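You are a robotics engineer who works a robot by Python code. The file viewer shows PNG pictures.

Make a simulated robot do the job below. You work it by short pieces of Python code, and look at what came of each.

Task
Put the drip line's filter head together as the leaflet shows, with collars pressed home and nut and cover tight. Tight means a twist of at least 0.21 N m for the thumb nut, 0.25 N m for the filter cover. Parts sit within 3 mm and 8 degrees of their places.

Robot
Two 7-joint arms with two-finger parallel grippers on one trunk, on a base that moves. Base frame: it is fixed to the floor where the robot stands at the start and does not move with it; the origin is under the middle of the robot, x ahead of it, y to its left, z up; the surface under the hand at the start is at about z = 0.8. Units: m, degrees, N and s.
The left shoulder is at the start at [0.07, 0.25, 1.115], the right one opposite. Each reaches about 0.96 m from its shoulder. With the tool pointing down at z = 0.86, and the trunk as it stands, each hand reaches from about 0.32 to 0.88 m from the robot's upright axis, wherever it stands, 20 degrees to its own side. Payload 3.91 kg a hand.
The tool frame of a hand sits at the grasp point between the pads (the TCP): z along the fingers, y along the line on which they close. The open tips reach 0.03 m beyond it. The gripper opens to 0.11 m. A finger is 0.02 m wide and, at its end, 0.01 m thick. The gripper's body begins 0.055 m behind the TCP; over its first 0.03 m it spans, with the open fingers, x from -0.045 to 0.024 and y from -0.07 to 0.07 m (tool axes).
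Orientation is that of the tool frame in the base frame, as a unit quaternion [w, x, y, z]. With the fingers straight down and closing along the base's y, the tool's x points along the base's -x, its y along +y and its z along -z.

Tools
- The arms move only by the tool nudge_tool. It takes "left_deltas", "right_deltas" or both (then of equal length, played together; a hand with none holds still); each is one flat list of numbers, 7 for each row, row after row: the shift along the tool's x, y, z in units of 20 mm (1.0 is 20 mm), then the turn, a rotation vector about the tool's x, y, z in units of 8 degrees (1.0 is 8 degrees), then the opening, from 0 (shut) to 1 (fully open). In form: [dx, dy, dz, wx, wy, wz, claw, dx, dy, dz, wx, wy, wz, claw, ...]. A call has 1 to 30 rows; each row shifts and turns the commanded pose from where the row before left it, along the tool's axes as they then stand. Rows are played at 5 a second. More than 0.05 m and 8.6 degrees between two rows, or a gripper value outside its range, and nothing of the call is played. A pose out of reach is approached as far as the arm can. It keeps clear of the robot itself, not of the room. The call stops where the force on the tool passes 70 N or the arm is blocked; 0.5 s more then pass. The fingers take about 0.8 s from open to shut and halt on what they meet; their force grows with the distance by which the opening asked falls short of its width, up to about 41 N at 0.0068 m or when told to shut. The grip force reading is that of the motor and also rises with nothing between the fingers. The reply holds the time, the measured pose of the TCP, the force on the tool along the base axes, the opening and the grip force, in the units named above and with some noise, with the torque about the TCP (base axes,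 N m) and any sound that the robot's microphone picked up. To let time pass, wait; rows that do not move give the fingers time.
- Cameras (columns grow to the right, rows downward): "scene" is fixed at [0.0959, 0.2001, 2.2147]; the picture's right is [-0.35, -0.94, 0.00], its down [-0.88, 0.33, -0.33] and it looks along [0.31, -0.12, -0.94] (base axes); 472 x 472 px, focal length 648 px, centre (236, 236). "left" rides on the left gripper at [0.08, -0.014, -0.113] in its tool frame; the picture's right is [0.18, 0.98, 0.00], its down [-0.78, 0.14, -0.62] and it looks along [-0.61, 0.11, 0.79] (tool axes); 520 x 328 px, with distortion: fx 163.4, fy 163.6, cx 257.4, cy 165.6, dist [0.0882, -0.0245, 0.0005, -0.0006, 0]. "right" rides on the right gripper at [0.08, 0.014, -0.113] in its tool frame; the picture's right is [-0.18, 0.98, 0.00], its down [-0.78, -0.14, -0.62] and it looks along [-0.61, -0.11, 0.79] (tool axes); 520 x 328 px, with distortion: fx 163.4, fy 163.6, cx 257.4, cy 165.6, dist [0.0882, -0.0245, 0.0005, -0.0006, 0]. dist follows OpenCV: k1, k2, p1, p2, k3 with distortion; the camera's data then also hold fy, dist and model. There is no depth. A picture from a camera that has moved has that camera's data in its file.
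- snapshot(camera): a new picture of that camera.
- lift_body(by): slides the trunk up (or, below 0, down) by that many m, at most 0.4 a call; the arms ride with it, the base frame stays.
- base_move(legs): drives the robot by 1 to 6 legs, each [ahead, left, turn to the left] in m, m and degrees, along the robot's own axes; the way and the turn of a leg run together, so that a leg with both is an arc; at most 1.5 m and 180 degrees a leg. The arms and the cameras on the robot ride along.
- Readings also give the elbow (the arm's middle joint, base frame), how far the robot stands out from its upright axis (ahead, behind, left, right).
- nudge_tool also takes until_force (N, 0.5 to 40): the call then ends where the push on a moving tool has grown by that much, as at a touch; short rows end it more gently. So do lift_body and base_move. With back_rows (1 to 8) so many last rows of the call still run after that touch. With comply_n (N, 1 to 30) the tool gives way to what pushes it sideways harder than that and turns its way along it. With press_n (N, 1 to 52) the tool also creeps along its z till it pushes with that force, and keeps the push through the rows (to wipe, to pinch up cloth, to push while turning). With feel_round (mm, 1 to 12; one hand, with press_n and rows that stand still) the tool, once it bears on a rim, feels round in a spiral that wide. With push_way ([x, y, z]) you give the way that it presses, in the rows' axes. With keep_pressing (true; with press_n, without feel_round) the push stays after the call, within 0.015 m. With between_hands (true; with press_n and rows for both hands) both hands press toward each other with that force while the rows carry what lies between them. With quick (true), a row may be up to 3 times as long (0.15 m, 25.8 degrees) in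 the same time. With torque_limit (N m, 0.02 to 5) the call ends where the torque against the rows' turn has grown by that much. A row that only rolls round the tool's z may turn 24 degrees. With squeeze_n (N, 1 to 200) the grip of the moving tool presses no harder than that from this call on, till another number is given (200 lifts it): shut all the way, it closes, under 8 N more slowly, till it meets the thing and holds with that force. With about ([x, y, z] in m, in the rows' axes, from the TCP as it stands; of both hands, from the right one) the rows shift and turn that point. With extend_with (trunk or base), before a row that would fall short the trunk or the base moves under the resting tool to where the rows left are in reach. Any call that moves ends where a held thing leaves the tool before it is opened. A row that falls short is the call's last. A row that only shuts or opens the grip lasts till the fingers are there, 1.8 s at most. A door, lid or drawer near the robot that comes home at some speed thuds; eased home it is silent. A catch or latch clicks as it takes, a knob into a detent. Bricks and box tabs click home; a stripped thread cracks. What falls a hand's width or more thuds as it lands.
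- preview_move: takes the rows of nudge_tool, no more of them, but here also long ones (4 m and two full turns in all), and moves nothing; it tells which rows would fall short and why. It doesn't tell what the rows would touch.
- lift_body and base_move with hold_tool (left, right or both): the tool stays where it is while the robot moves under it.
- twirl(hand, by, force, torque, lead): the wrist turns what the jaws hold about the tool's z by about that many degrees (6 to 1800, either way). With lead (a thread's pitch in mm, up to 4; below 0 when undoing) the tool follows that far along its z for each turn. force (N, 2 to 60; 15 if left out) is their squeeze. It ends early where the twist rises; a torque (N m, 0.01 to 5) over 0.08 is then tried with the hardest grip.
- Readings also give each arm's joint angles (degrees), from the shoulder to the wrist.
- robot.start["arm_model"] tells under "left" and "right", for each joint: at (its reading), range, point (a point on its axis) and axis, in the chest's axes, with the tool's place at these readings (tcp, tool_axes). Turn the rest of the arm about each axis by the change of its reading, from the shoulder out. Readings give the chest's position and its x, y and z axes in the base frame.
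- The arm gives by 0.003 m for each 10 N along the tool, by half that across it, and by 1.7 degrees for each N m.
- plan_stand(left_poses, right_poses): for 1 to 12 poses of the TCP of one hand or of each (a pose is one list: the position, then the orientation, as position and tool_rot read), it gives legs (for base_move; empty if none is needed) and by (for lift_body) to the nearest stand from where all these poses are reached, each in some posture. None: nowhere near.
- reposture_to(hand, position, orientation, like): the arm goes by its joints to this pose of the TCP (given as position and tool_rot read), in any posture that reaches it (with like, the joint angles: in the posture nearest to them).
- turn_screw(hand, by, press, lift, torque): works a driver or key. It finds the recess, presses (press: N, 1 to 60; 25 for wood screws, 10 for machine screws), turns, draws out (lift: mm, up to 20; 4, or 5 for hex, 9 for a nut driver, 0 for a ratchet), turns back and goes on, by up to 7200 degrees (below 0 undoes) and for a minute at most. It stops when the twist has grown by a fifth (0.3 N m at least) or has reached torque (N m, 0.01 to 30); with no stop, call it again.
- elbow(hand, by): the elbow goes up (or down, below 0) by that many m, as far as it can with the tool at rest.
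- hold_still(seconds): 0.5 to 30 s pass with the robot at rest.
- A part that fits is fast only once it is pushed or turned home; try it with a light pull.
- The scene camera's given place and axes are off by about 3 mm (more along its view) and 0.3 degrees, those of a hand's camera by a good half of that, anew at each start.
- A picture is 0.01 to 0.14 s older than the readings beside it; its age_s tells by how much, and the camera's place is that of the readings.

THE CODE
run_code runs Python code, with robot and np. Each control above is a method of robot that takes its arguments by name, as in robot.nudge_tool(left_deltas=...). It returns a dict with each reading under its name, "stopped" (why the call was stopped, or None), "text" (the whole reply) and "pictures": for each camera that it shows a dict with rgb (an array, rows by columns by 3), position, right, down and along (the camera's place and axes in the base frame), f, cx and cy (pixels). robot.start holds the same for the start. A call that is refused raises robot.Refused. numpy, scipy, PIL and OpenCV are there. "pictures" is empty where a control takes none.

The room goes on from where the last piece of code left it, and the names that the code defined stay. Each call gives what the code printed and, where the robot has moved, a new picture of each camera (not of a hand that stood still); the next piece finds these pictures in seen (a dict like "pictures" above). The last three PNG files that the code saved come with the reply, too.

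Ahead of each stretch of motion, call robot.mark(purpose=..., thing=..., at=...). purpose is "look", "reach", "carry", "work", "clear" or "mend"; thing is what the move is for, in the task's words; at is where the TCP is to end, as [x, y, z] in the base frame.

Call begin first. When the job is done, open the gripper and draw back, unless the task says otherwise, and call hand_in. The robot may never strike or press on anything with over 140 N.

Request:
begin()

```text
The code runs in /workdir/runs/start0.
time_s: 0.0
left_position: [0.5909, 0.2511, 1.129]
left_tool_rot: [-0.002, 0.0, 1.0, 0.0]
left_wrist_force: [0.4, -0.1, -0.2]
left_ft_torque: [0.0, 0.02, 0.01]
left_gripper_width: 0.1101
left_finger_force: 0.1
left_joint angles: [97.2, 42.8, -69.0, 94.0, -82.4, 115.3, -126.1]
left_elbow: [0.3734, 0.5073, 1.1595]
right_position: [0.637, -0.168, 1.1026]
right_tool_rot: [-0.001, 0.0, 1.0, -0.001]
right_wrist_force: [-0.6, 0.1, 0.3]
right_ft_torque: [0.02, -0.01, 0.0]
right_gripper_width: 0.11
right_finger_force: 0.1
right_joint angles: [92.3, 29.8, -65.9, 84.8, -90.4, 115.2, -124.8]
right_elbow: [0.4253, -0.4329, 1.1415]
trunk travel left (down, up): [-0.55, 0.39]
robot x, y, heading: [0.0011, -0.0029, -0.2]
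stands out: [0.694, 0.29, 0.592, 0.518]
chest position: [0.0039, 0.0005, 1.1163]
chest axes: [[1.0, 0.0, -0.0044], [0.0, 1.0, -0.0003], [0.0044, 0.0003, 1.0]]
at 0 s; pictures: scene, right, left
```

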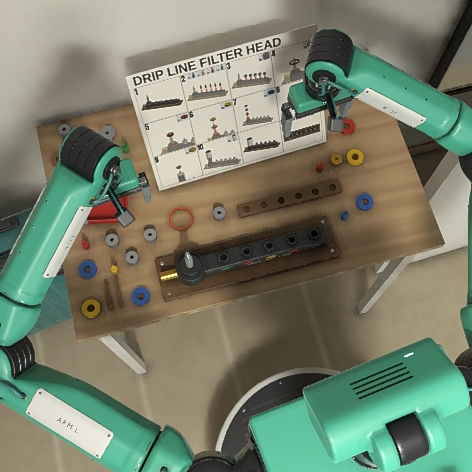

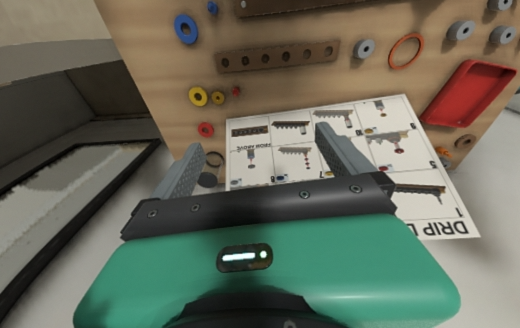

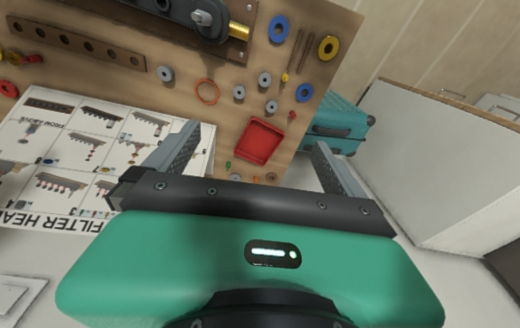

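```python
from PIL import Image
import cv2, os
print(os.getcwd())
print(robot.start.keys())
P=robot.start['pictures']
for k,v in P.items():
    print(k,{a:(b if a!='rgb' else b.shape) for a,b in v.items()})
def save(rgb,name,box=None,s=3,rot=0):
    im=Image.fromarray(np.asarray(rgb).astype(np.uint8))
    if box: im=im.crop(box)
    im=im.resize((int(im.width*s),int(im.height*s)),Image.LANCZOS)
    if rot: im=im.rotate(rot,expand=True)
    im.save(name)
save(P['scene']['rgb'],'a.png',(110,10,340,200),6)
save(P['scene']['rgb'],'b.png',(20,100,460,350),3.5)
save(P['right']['rgb'],'c.png',(160,0,520,260),4,180)
print(robot.start['arm_model'])
```

```text
/workdir/runs/start0
dict_keys(['stopped', 'text', 'time_s', 'left_position', 'left_tool_rot', 'left_wrist_force', 'left_ft_torque', 'left_gripper_width', 'left_finger_force', 'left_joint angles', 'left_elbow', 'right_position', 'right_tool_rot', 'right_wrist_force', 'right_ft_torque', 'right_gripper_width', 'right_finger_force', 'right_joint angles', 'right_elbow', 'trunk travel left (down, up)', 'robot x, y, heading', 'stands out', 'chest position', 'chest axes', 'pictures', 'arm_model'])
scene {'position': array([0.0959, 0.2001, 2.2147]), 'right': array([-0.3508, -0.9364,  0.    ]), 'down': array([-0.8846,  0.3314, -0.328 ]), 'along': array([ 0.3072, -0.1151, -0.9447]), 'f': 648.4, 'cx': 236.0, 'cy': 236.0, 'age_s': 0.053, 'rgb': (472, 472, 3)}
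right {'position': array([ 0.5565, -0.1534,  1.2149]), 'right': array([ 0.1784,  0.9839, -0.    ]), 'down': array([ 0.7766, -0.1408,  0.614 ]), 'along': array([ 0.6042, -0.1096, -0.7893]), 'f': 163.4, 'cx': 257.4, 'cy': 165.6, 'fy': 163.6, 'dist': array([ 0.0882, -0.0245,  0.0005, -0.0006,  0.    ]), 'model': 'radial', 'age_s': 0.016, 'rgb': (328, 520, 3)}
left {'position': array([0.5112, 0.2375, 1.2424]), 'right': array([-0.1809,  0.9835,  0.0015]), 'down': array([0.7772, 0.142 , 0.613 ]), 'along': array([ 0.6028,  0.1121, -0.7901]), 'f': 163.4, 'cx': 257.4, 'cy': 165.6, 'fy': 163.6, 'dist': array([ 0.0882, -0.0245,  0.0005, -0.0006,  0.    ]), 'model': 'radial', 'age_s': 0.035, 'rgb': (328, 520, 3)}
{'left': {'at': [97.23, 42.78, -68.96, 94.0, -82.38, 115.26, -126.08], 'range': [[-66.0, 170.0], [-23.0, 147.0], [-147.0, 147.0], [2.0, 144.0], [-164.0, 164.0], [-115.0, 115.0], [-172.0, 172.0]], 'point': [[0.065, 0.174, 0.0007], [0.065, 0.2496, 0.0007], [0.1524, 0.3311, 0.0122], [0.3677, 0.5076, 0.0478], [0.4458, 0.4337, 0.1013], [0.579, 0.2498, 0.2097], [0.5795, 0.2498, 0.1547]], 'axis': [[0.0, -1.0, -0.0003], [-0.1303, -0.0003, 0.9915], [-0.7276, -0.6792, -0.0959], [0.3634, -0.2632, -0.8937], [-0.5296, 0.7308, -0.4306], [0.8079, 0.5893, 0.0066], [-0.0078, -0.0004, 1.0]], 'slides': [False, False, False, False, False, False, False], 'tcp': [0.5805, 0.2499, 0.0197], 'tool_axes': [[-1.0, -0.0005, -0.0078], [-0.0005, 1.0, 0.0004], [0.0078, 0.0004, -1.0]]}, 'right': {'at': [92.29, 29.85, -65.86, 84.81, -90.44, 115.24, -124.76], 'range': [[-66.0, 170.0], [-23.0, 147.0], [-147.0, 147.0], [2.0, 144.0], [-164.0, 164.0], [-115.0, 115.0], [-172.0, 172.0]], 'point': [[0.065, -0.1748, 0.0006], [0.065, -0.2504, 0.0005], [0.169, -0.3101, 0.0051], [0.4204, -0.4336, 0.0245], [0.4975, -0.357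, 0.0754], [0.6263, -0.1701, 0.1838], [0.6268, -0.17, 0.1288]], 'axis': [[0.0, -1.0, -0.0003], [0.0444, 0.0003, -0.999], [0.8665, -0.4977, 0.0384], [-0.2439, -0.355, 0.9025], [0.5122, 0.7431, 0.4307], [-0.8216, 0.57, -0.0064], [0.0079, 0.0002, -1.0]], 'slides': [False, False, False, False, False, False, False], 'tcp': [0.6278, -0.17, -0.0062], 'tool_axes': [[-1.0, -0.0001, -0.0079], [-0.0001, 1.0, 0.0002], [0.0079, 0.0002, -1.0]]}}
at 0 s; pictures: a.png, b.png, c.png
```

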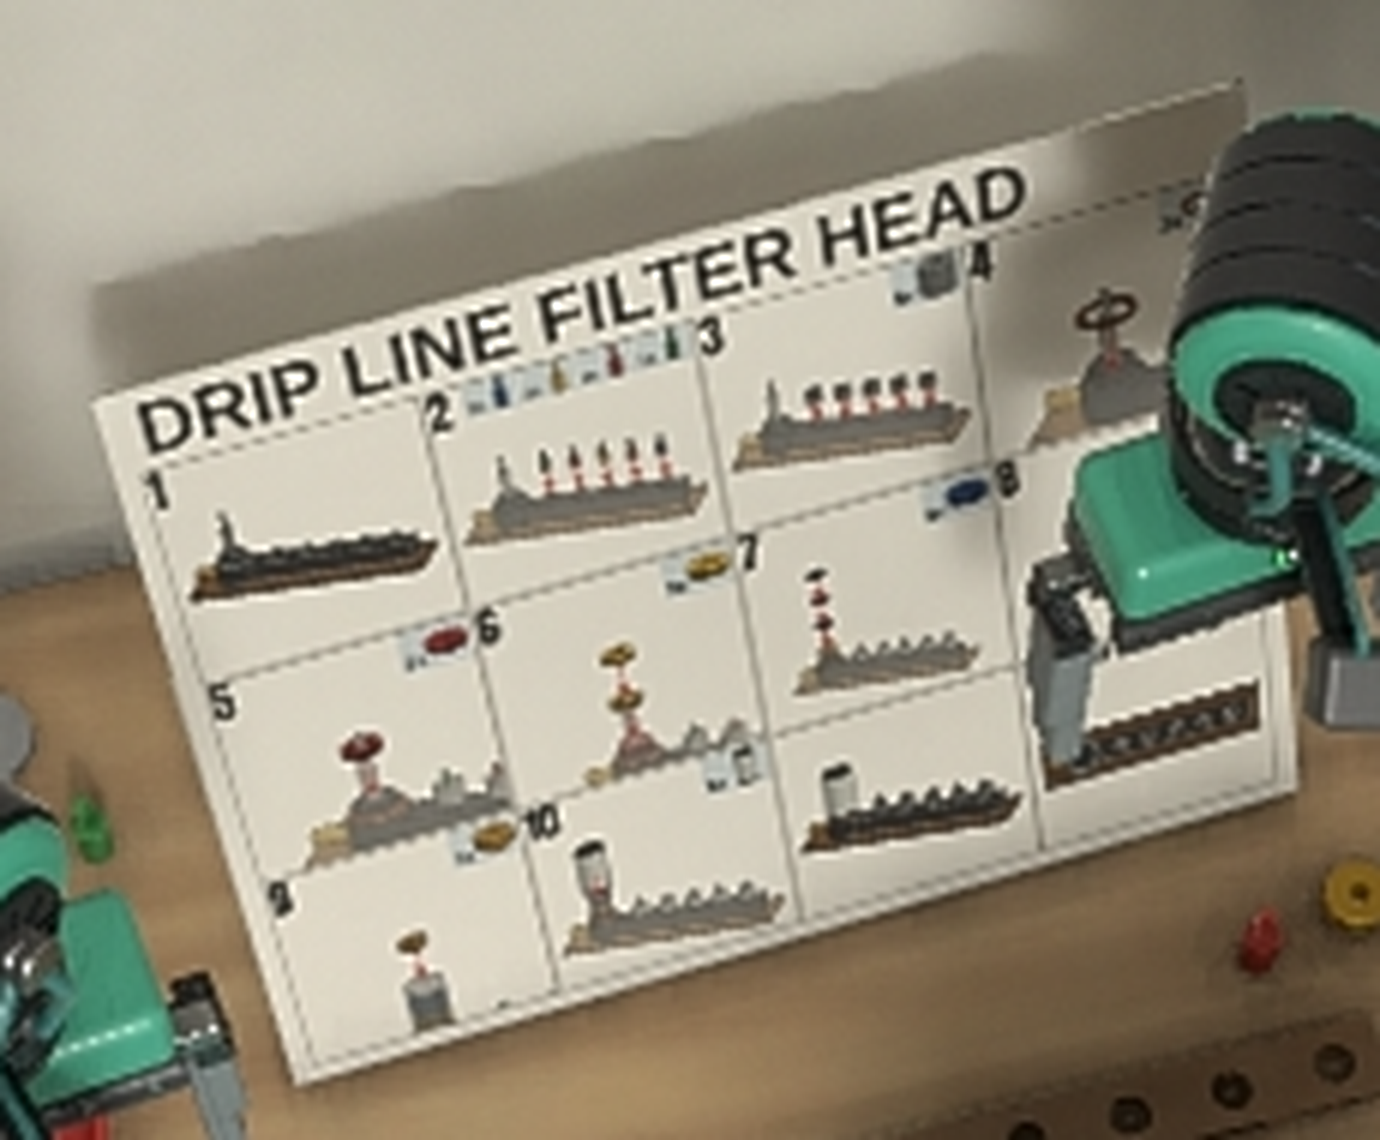

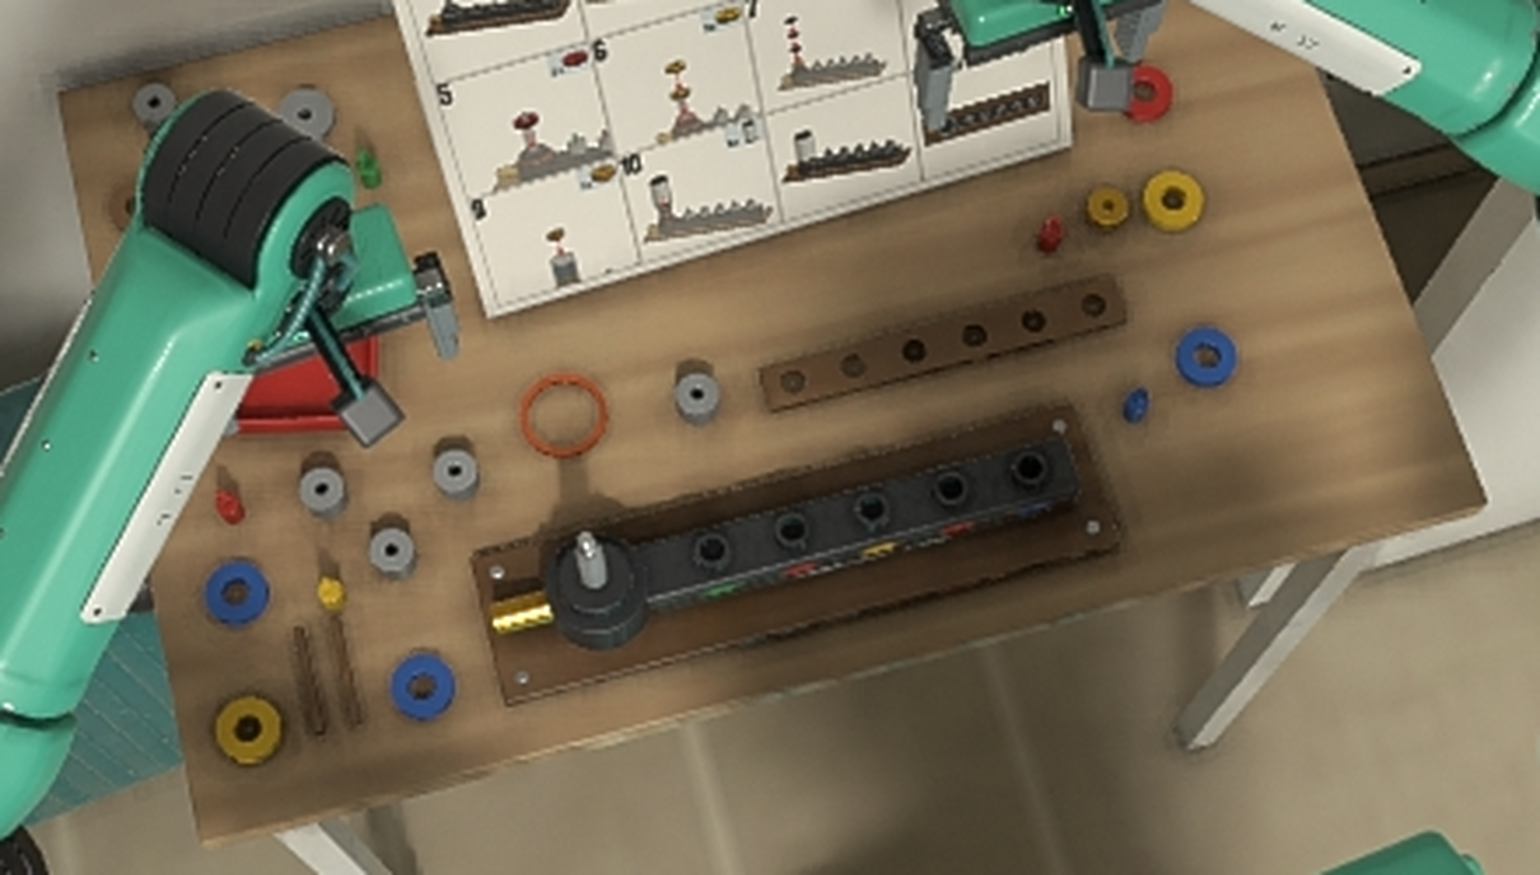

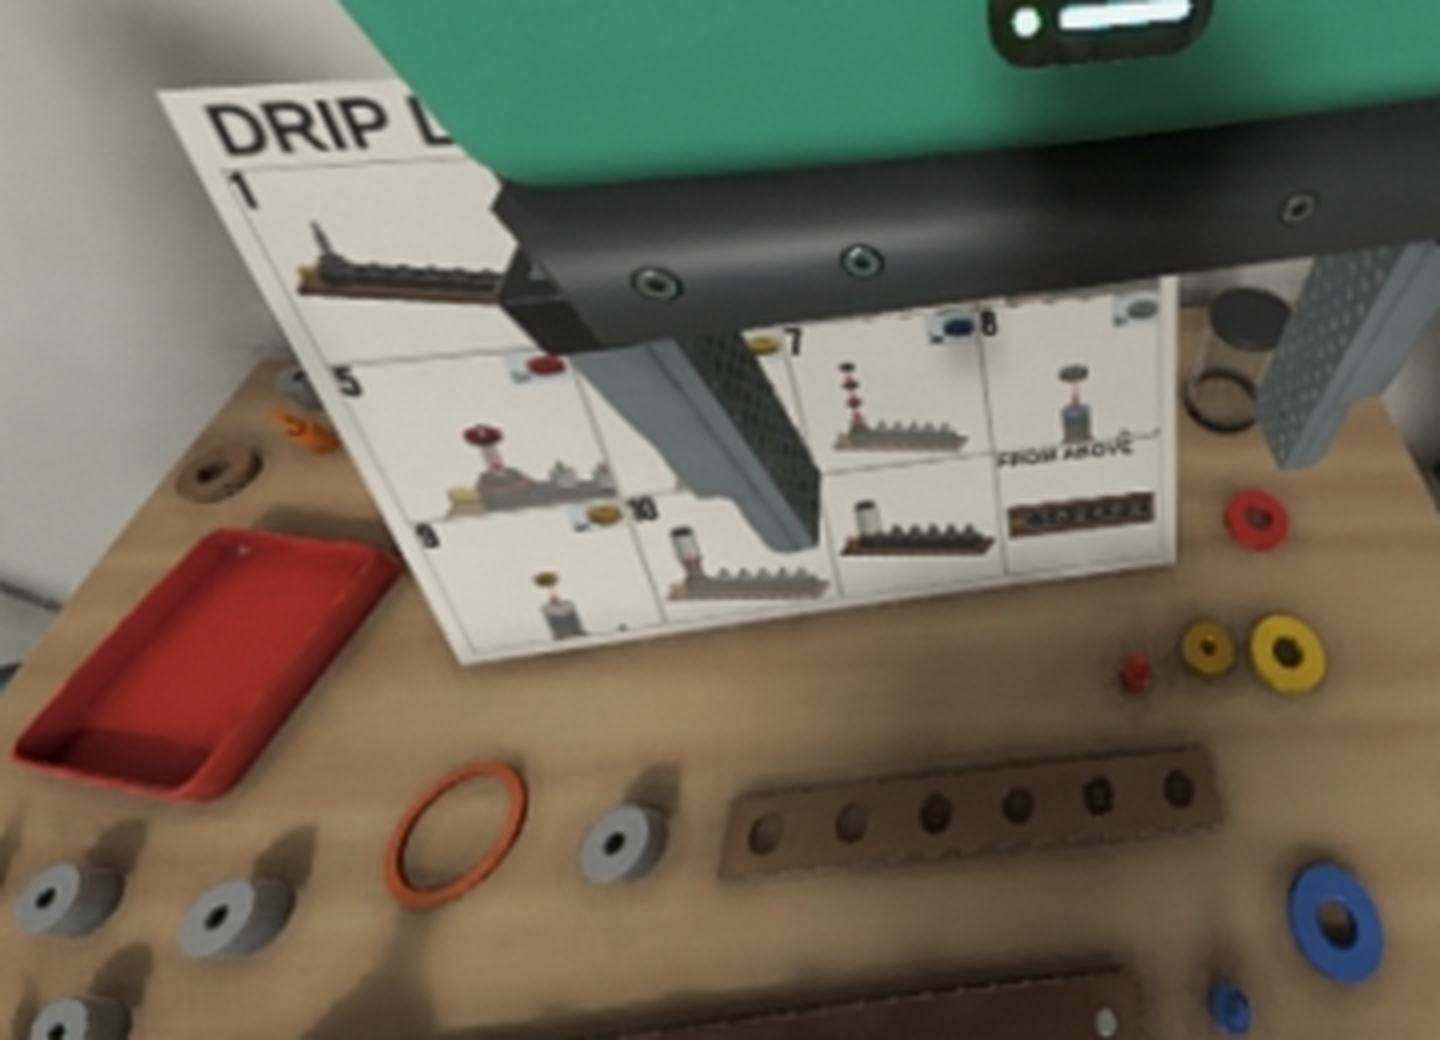

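```python
def snap(cam,n=4):
    acc=None
    for i in range(n):
        r=robot.snapshot(camera=cam)
        p=r['pictures'][cam]
        a=p['rgb'].astype(float)
        acc=a if acc is None else acc+a
    q=dict(p); q['rgb']=(acc/n)
    return q
S0=snap('scene',8); L0=snap('left',6); R0=snap('right',6)
save(L0['rgb'],'a.png',(0,0,390,240),4,180)
save(R0['rgb'],'b.png',(200,80,490,250),5,180)
save(S0['rgb'],'c.png',(150,230,350,305),7.5)
```

```text
at 0 s; pictures: a.png, b.png, c.png
```

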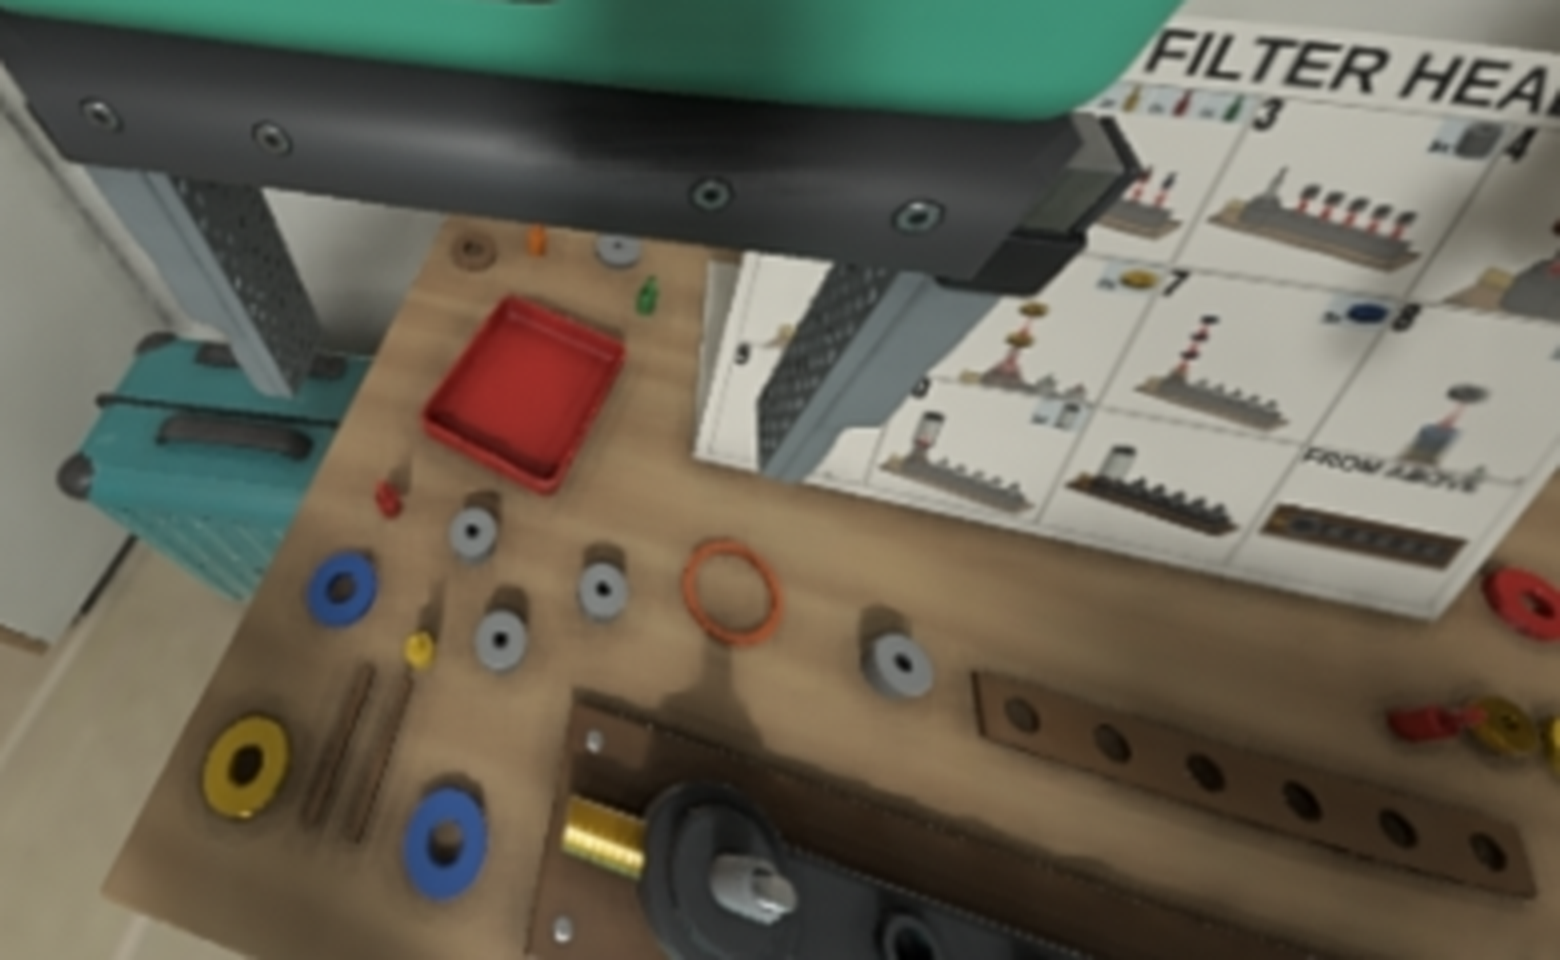

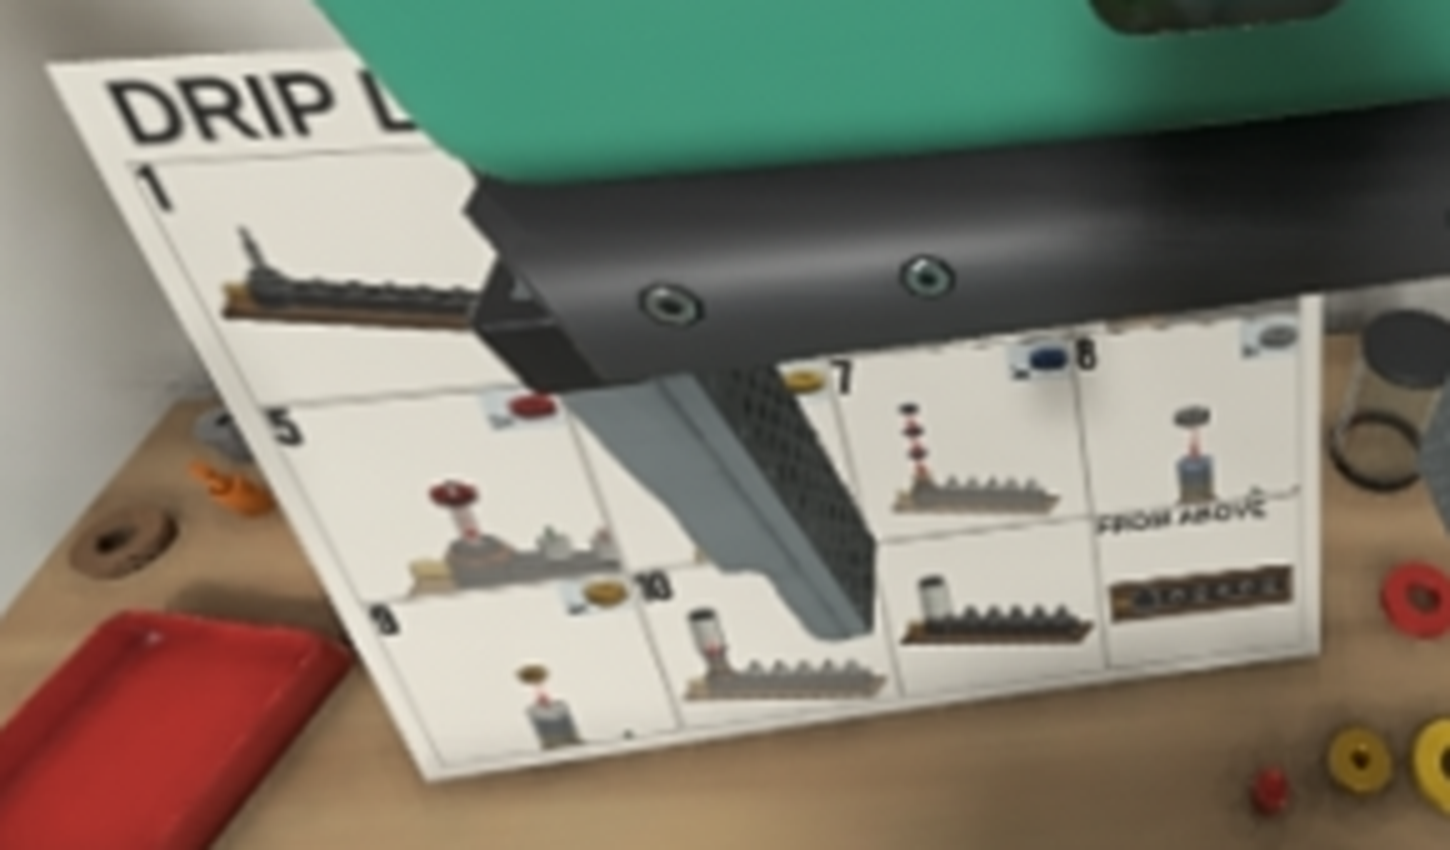

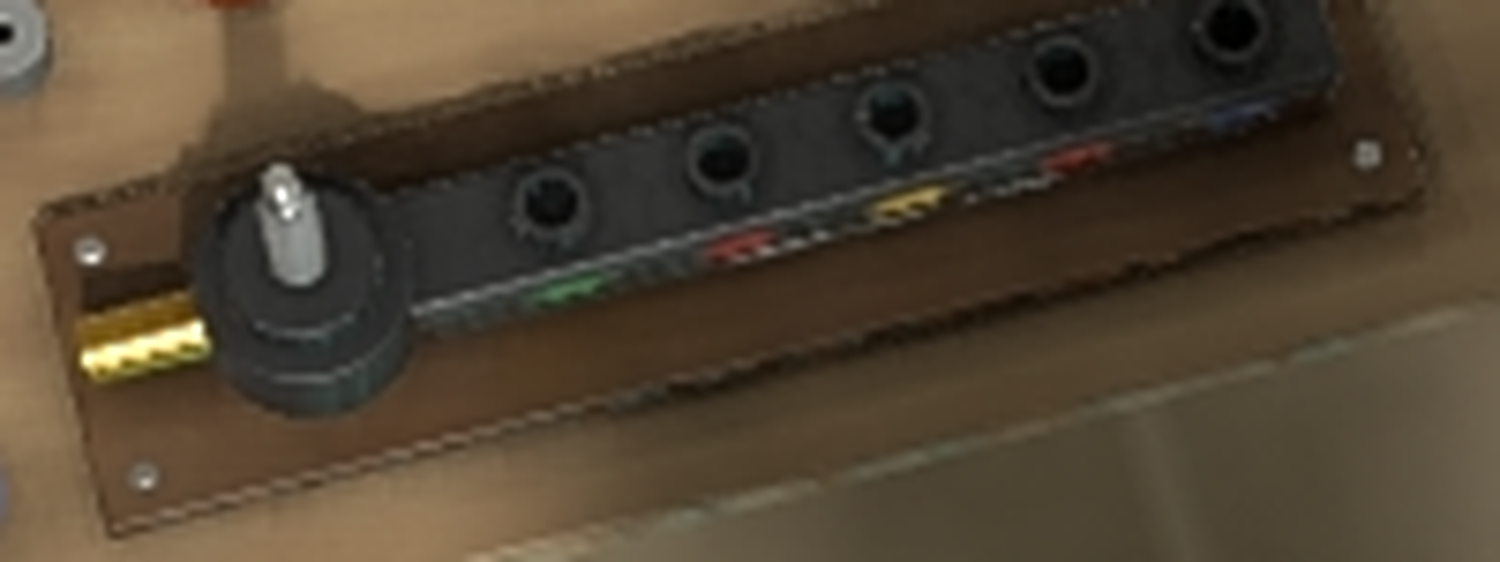

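```python
from scipy.spatial.transform import Rotation as Rot
from scipy.optimize import least_squares
from PIL import ImageDraw
def camR(p): return np.array([p['right'],p['down'],p['along']],float)
def Kof(p): return np.array([[p['f'],0,p['cx']],[0,p.get('fy',p['f']),p['cy']],[0,0,1.]])
def proj(p,X):
    X=np.asarray(X,float); sh=X.shape[:-1]
    c=(X.reshape(-1,3)-p['position'])@camR(p).T
    x=c[:,0]/c[:,2]; y=c[:,1]/c[:,2]
    if 'dist' in p:
        k1,k2,p1,p2,k3=p['dist']; r2=x*x+y*y
        g=1+k1*r2+k2*r2*r2+k3*r2**3
        x,y=x*g+2*p1*x*y+p2*(r2+2*x*x), y*g+p1*(r2+2*y*y)+2*p2*x*y
        bad=(r2>4.2)|(c[:,2]<=0)
        x=np.where(bad,-99,x); y=np.where(bad,-99,y)
    return np.stack([p['f']*x+p['cx'],p.get('fy',p['f'])*y+p['cy']],-1).reshape(sh+(2,))
def ray(p,uv):
    u,v=uv
    x=(u-p['cx'])/p['f']; y=(v-p['cy'])/p.get('fy',p['f'])
    if 'dist' in p:
        k1,k2,p1,p2,k3=p['dist']; x0,y0=x,y
        for i in range(60):
            r2=x*x+y*y; g=1+k1*r2+k2*r2*r2
            x=(x0-(2*p1*x*y+p2*(r2+2*x*x)))/g; y=(y0-(p1*(r2+2*y*y)+2*p2*x*y))/g
    d=np.array([x,y,1.])@camR(p); return d/np.linalg.norm(d)
def onz(p,uv,z):
    d=ray(p,uv); return p['position']+d*(z-p['position'][2])/d[2]
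def tri(obs):
    A=np.zeros((3,3)); b=np.zeros(3)
    for p,uv in obs:
        d=ray(p,uv); M=np.eye(3)-np.outer(d,d); A+=M; b+=M@p['position']
    X=np.linalg.solve(A,b)
    return X,[np.round(proj(p,X)-np.array(uv),2) for p,uv in obs]
def warp(p,O,U,V,w,h):
    j,i=np.meshgrid(np.arange(w),np.arange(h))
    X=np.asarray(O)+j[...,None]*np.asarray(U)+i[...,None]*np.asarray(V)
    uv=proj(p,X).astype(np.float32)
    return np.clip(cv2.remap(np.asarray(p['rgb'],np.float32),uv[...,0],uv[...,1],cv2.INTER_CUBIC),0,255).astype(np.uint8)
def ortho(p,z,x0,x1,y0,y1,res=0.0006,grid=0.05,gain=1):
    w=int((y1-y0)/res); h=int((x1-x0)/res)
    im=Image.fromarray(np.clip(warp(p,[x1,y1,z],[0,-res,0],[-res,0,0],w,h)*float(gain),0,255).astype(np.uint8))
    d=ImageDraw.Draw(im,'RGBA')
    if grid:
        for x in np.arange(np.ceil(x0/grid)*grid,x1,grid):
            i=(x1-x)/res; d.line([(0,i),(w,i)],fill=(0,255,255,70)); d.text((2,i),'%.3f'%x,fill=(255,255,0,255))
        for y in np.arange(np.ceil(y0/grid)*grid,y1,grid):
            j=(y1-y)/res; d.line([(j,0),(j,h)],fill=(0,255,255,70)); d.text((j+2,2),'%.3f'%y,fill=(255,255,0,255))
    return im
ortho(S0,0.8,0.3,0.95,-0.48,0.48).save('a.png')
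ortho(L0,0.8,0.3,0.95,-0.48,0.48).save('b.png')
ortho(R0,0.8,0.3,0.95,-0.48,0.48).save('c.png')
```

```text
at 0 s; pictures: a.png, b.png, c.png
```

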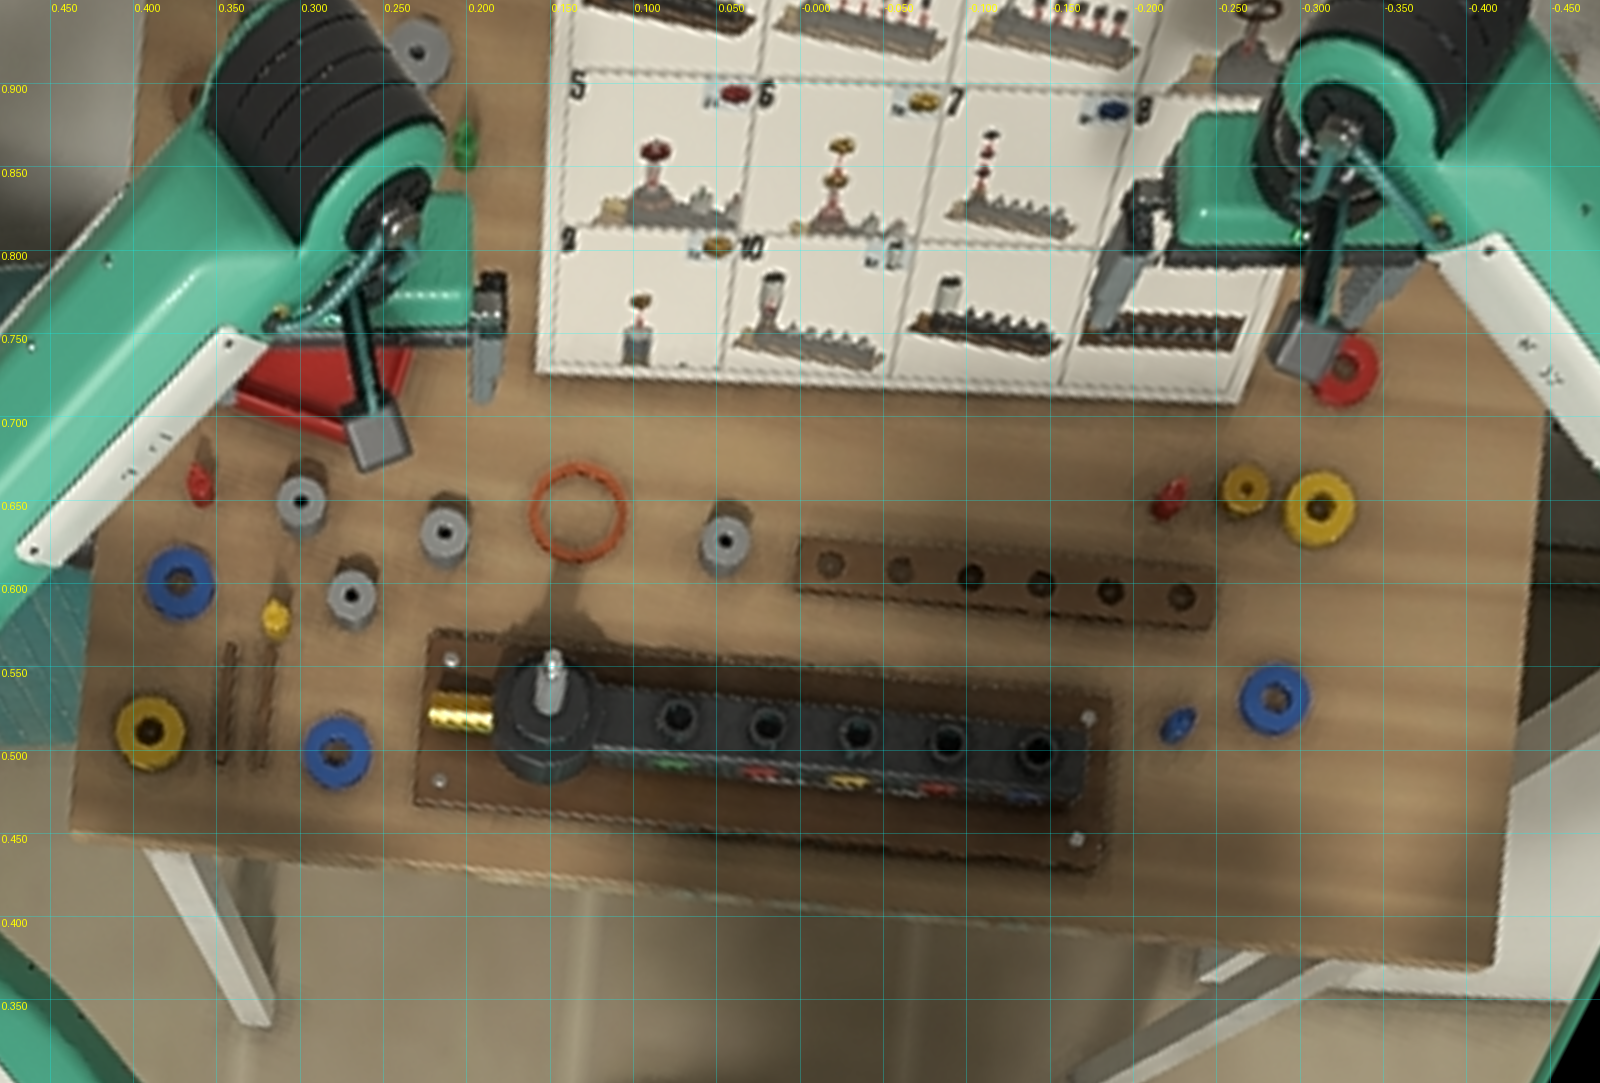

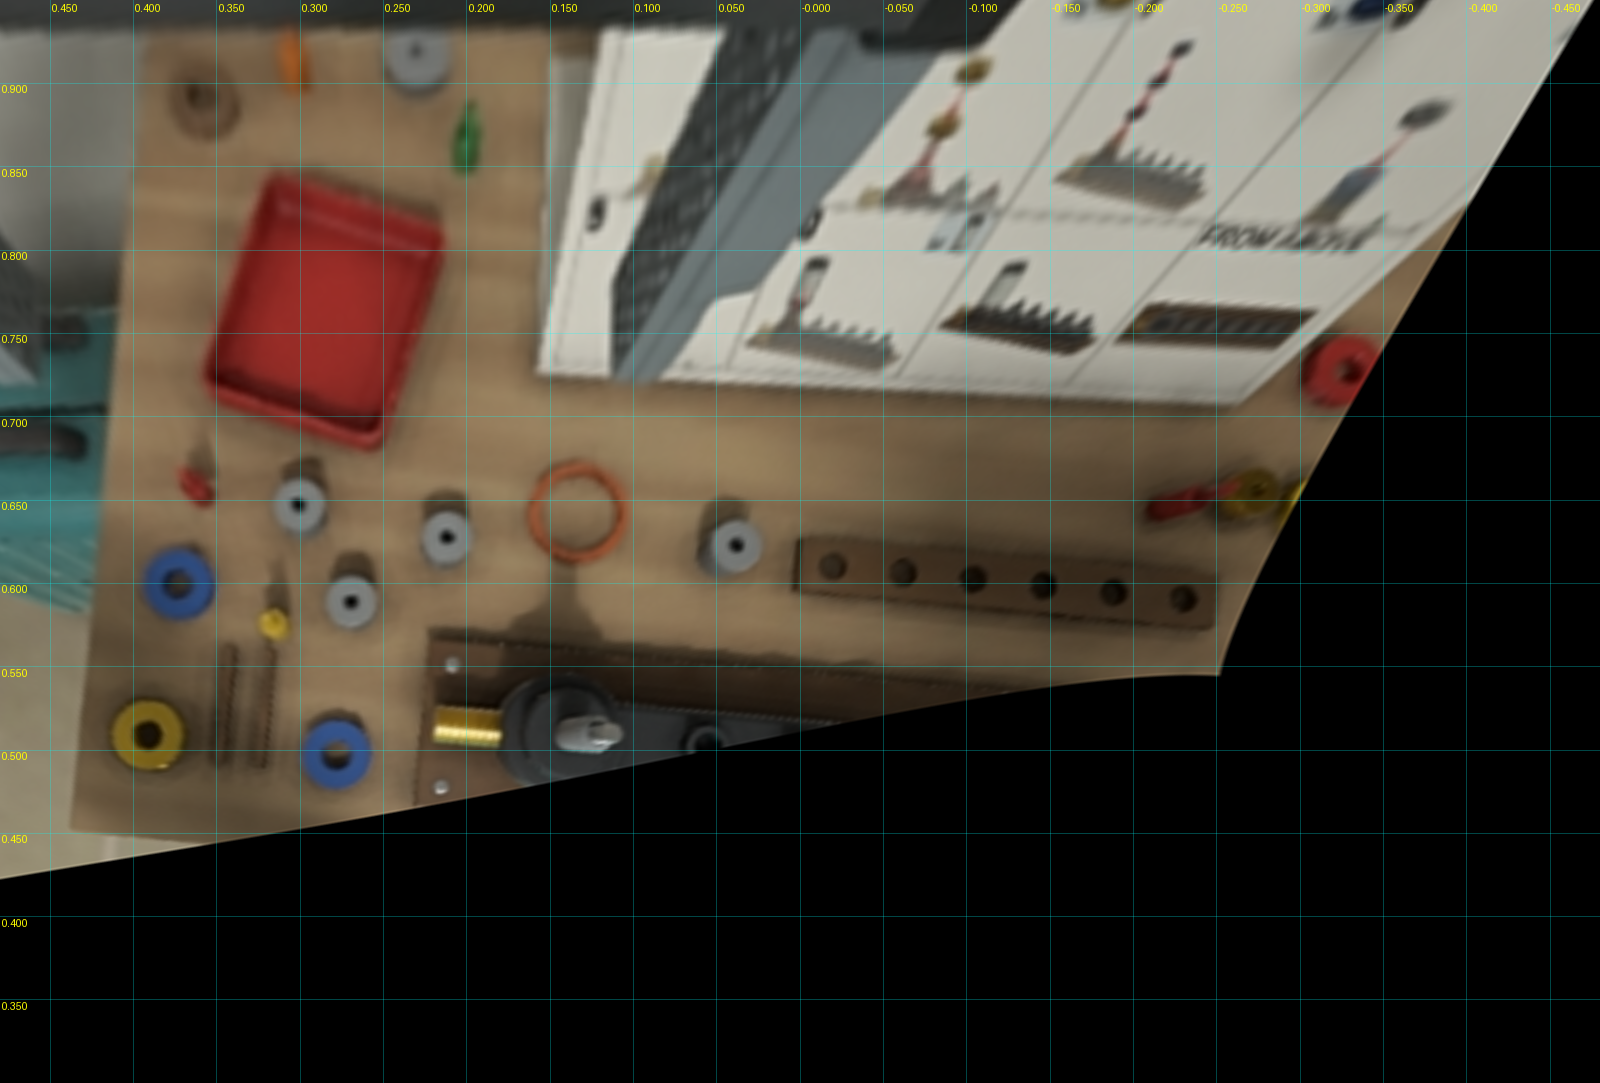

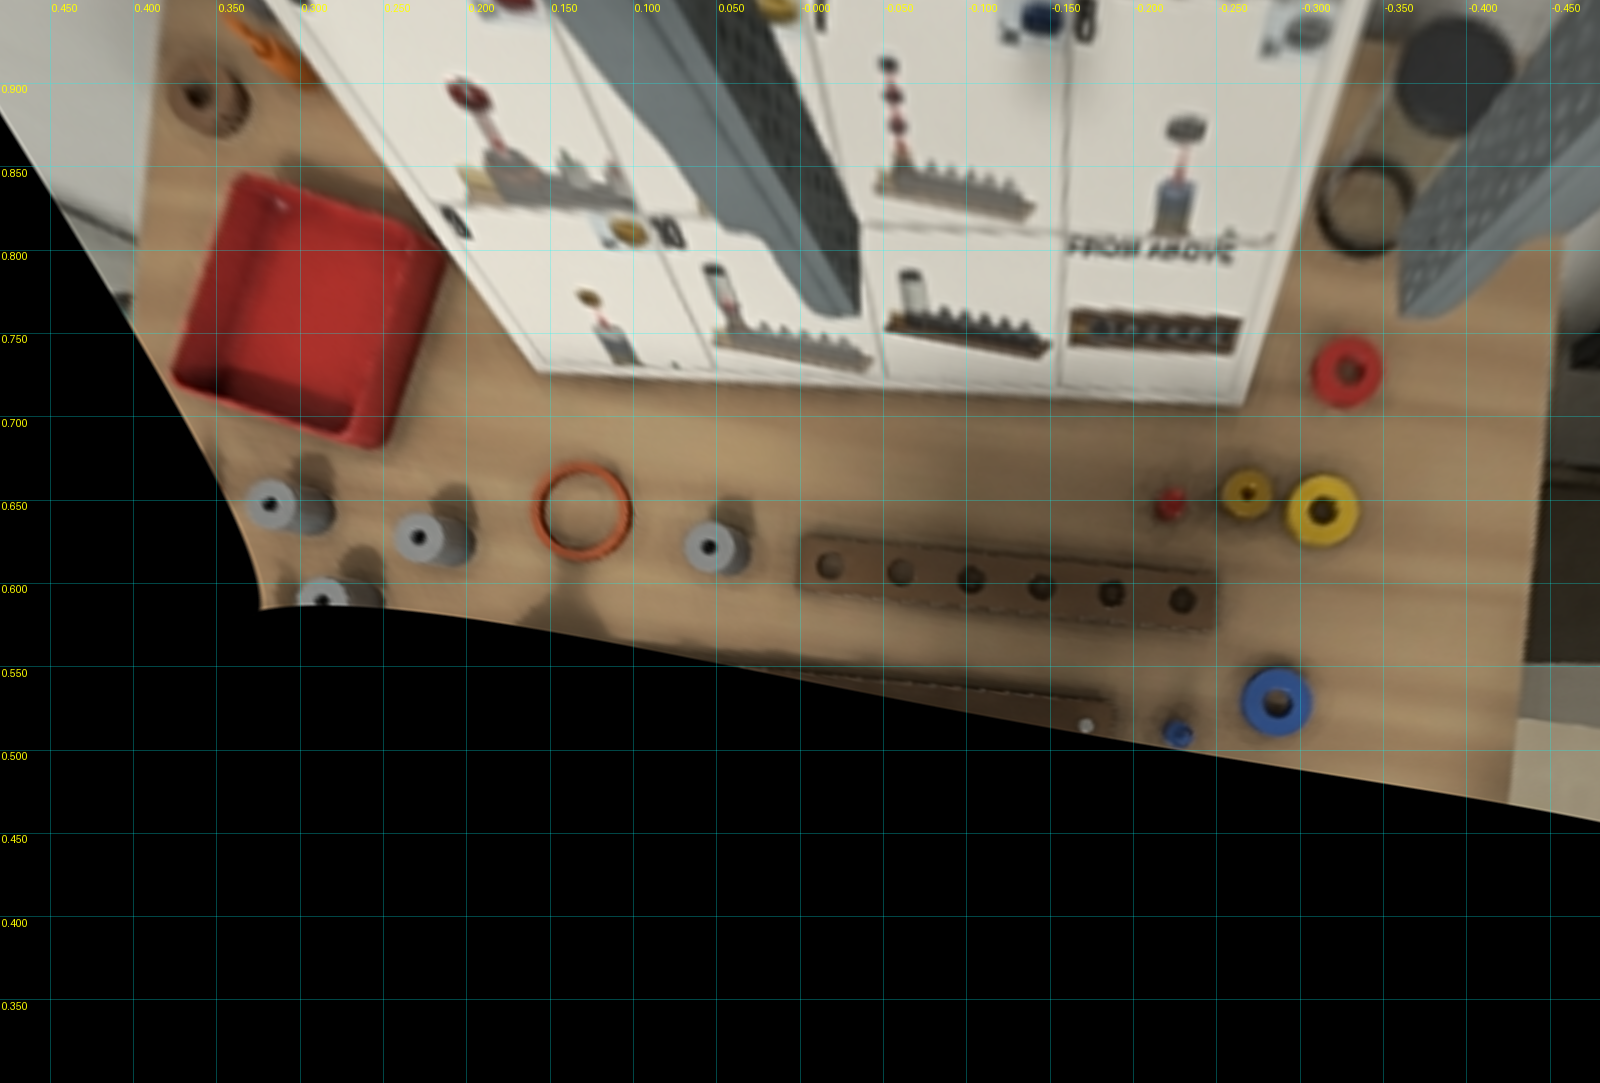

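```python
TL,r=tri([(S0,(125.3,77.2)),(R0,(480.6,237.2))]); print(TL,r)
BL,r=tri([(S0,(159.5,190.8)),(R0,(520-463/4,260-664/4)),(L0,(390-696/4,240-458/4))]); print(BL,r)
BR,r=tri([(S0,(326.2,142)),(R0,(520-1175/4,260-562/4)),(L0,(390-1434/4,240-620/4))]); print(BR,r)
U=(BR-BL); V=(BL-TL); print(np.linalg.norm(U),np.linalg.norm(V),U@V)
W=1600; H=int(W*np.linalg.norm(V)/np.linalg.norm(U))
for p,n in ((S0,'a'),(L0,'b'),(R0,'c')):
    Image.fromarray(warp(p,TL,U/W,V/H,W,H)).save(n+'.png')
```

```text
[0.87612621 0.15057339 1.06237796] [array([ 0.21, -0.94]), array([ 0.54, -1.08])]
[0.72724461 0.15783023 0.80043694] [array([-0.34, -0.69]), array([-0.03, -0.72]), array([-0.06, -0.06])]
[ 0.70897183 -0.26415577  0.79746803] [array([-0.09, -0.89]), array([ 0.03, -0.47]), array([ 0.08, -0.38])]
0.4223918714527707 0.301382640906053 0.0004358769189536627
at 0 s; pictures: a.png, b.png, c.png
```

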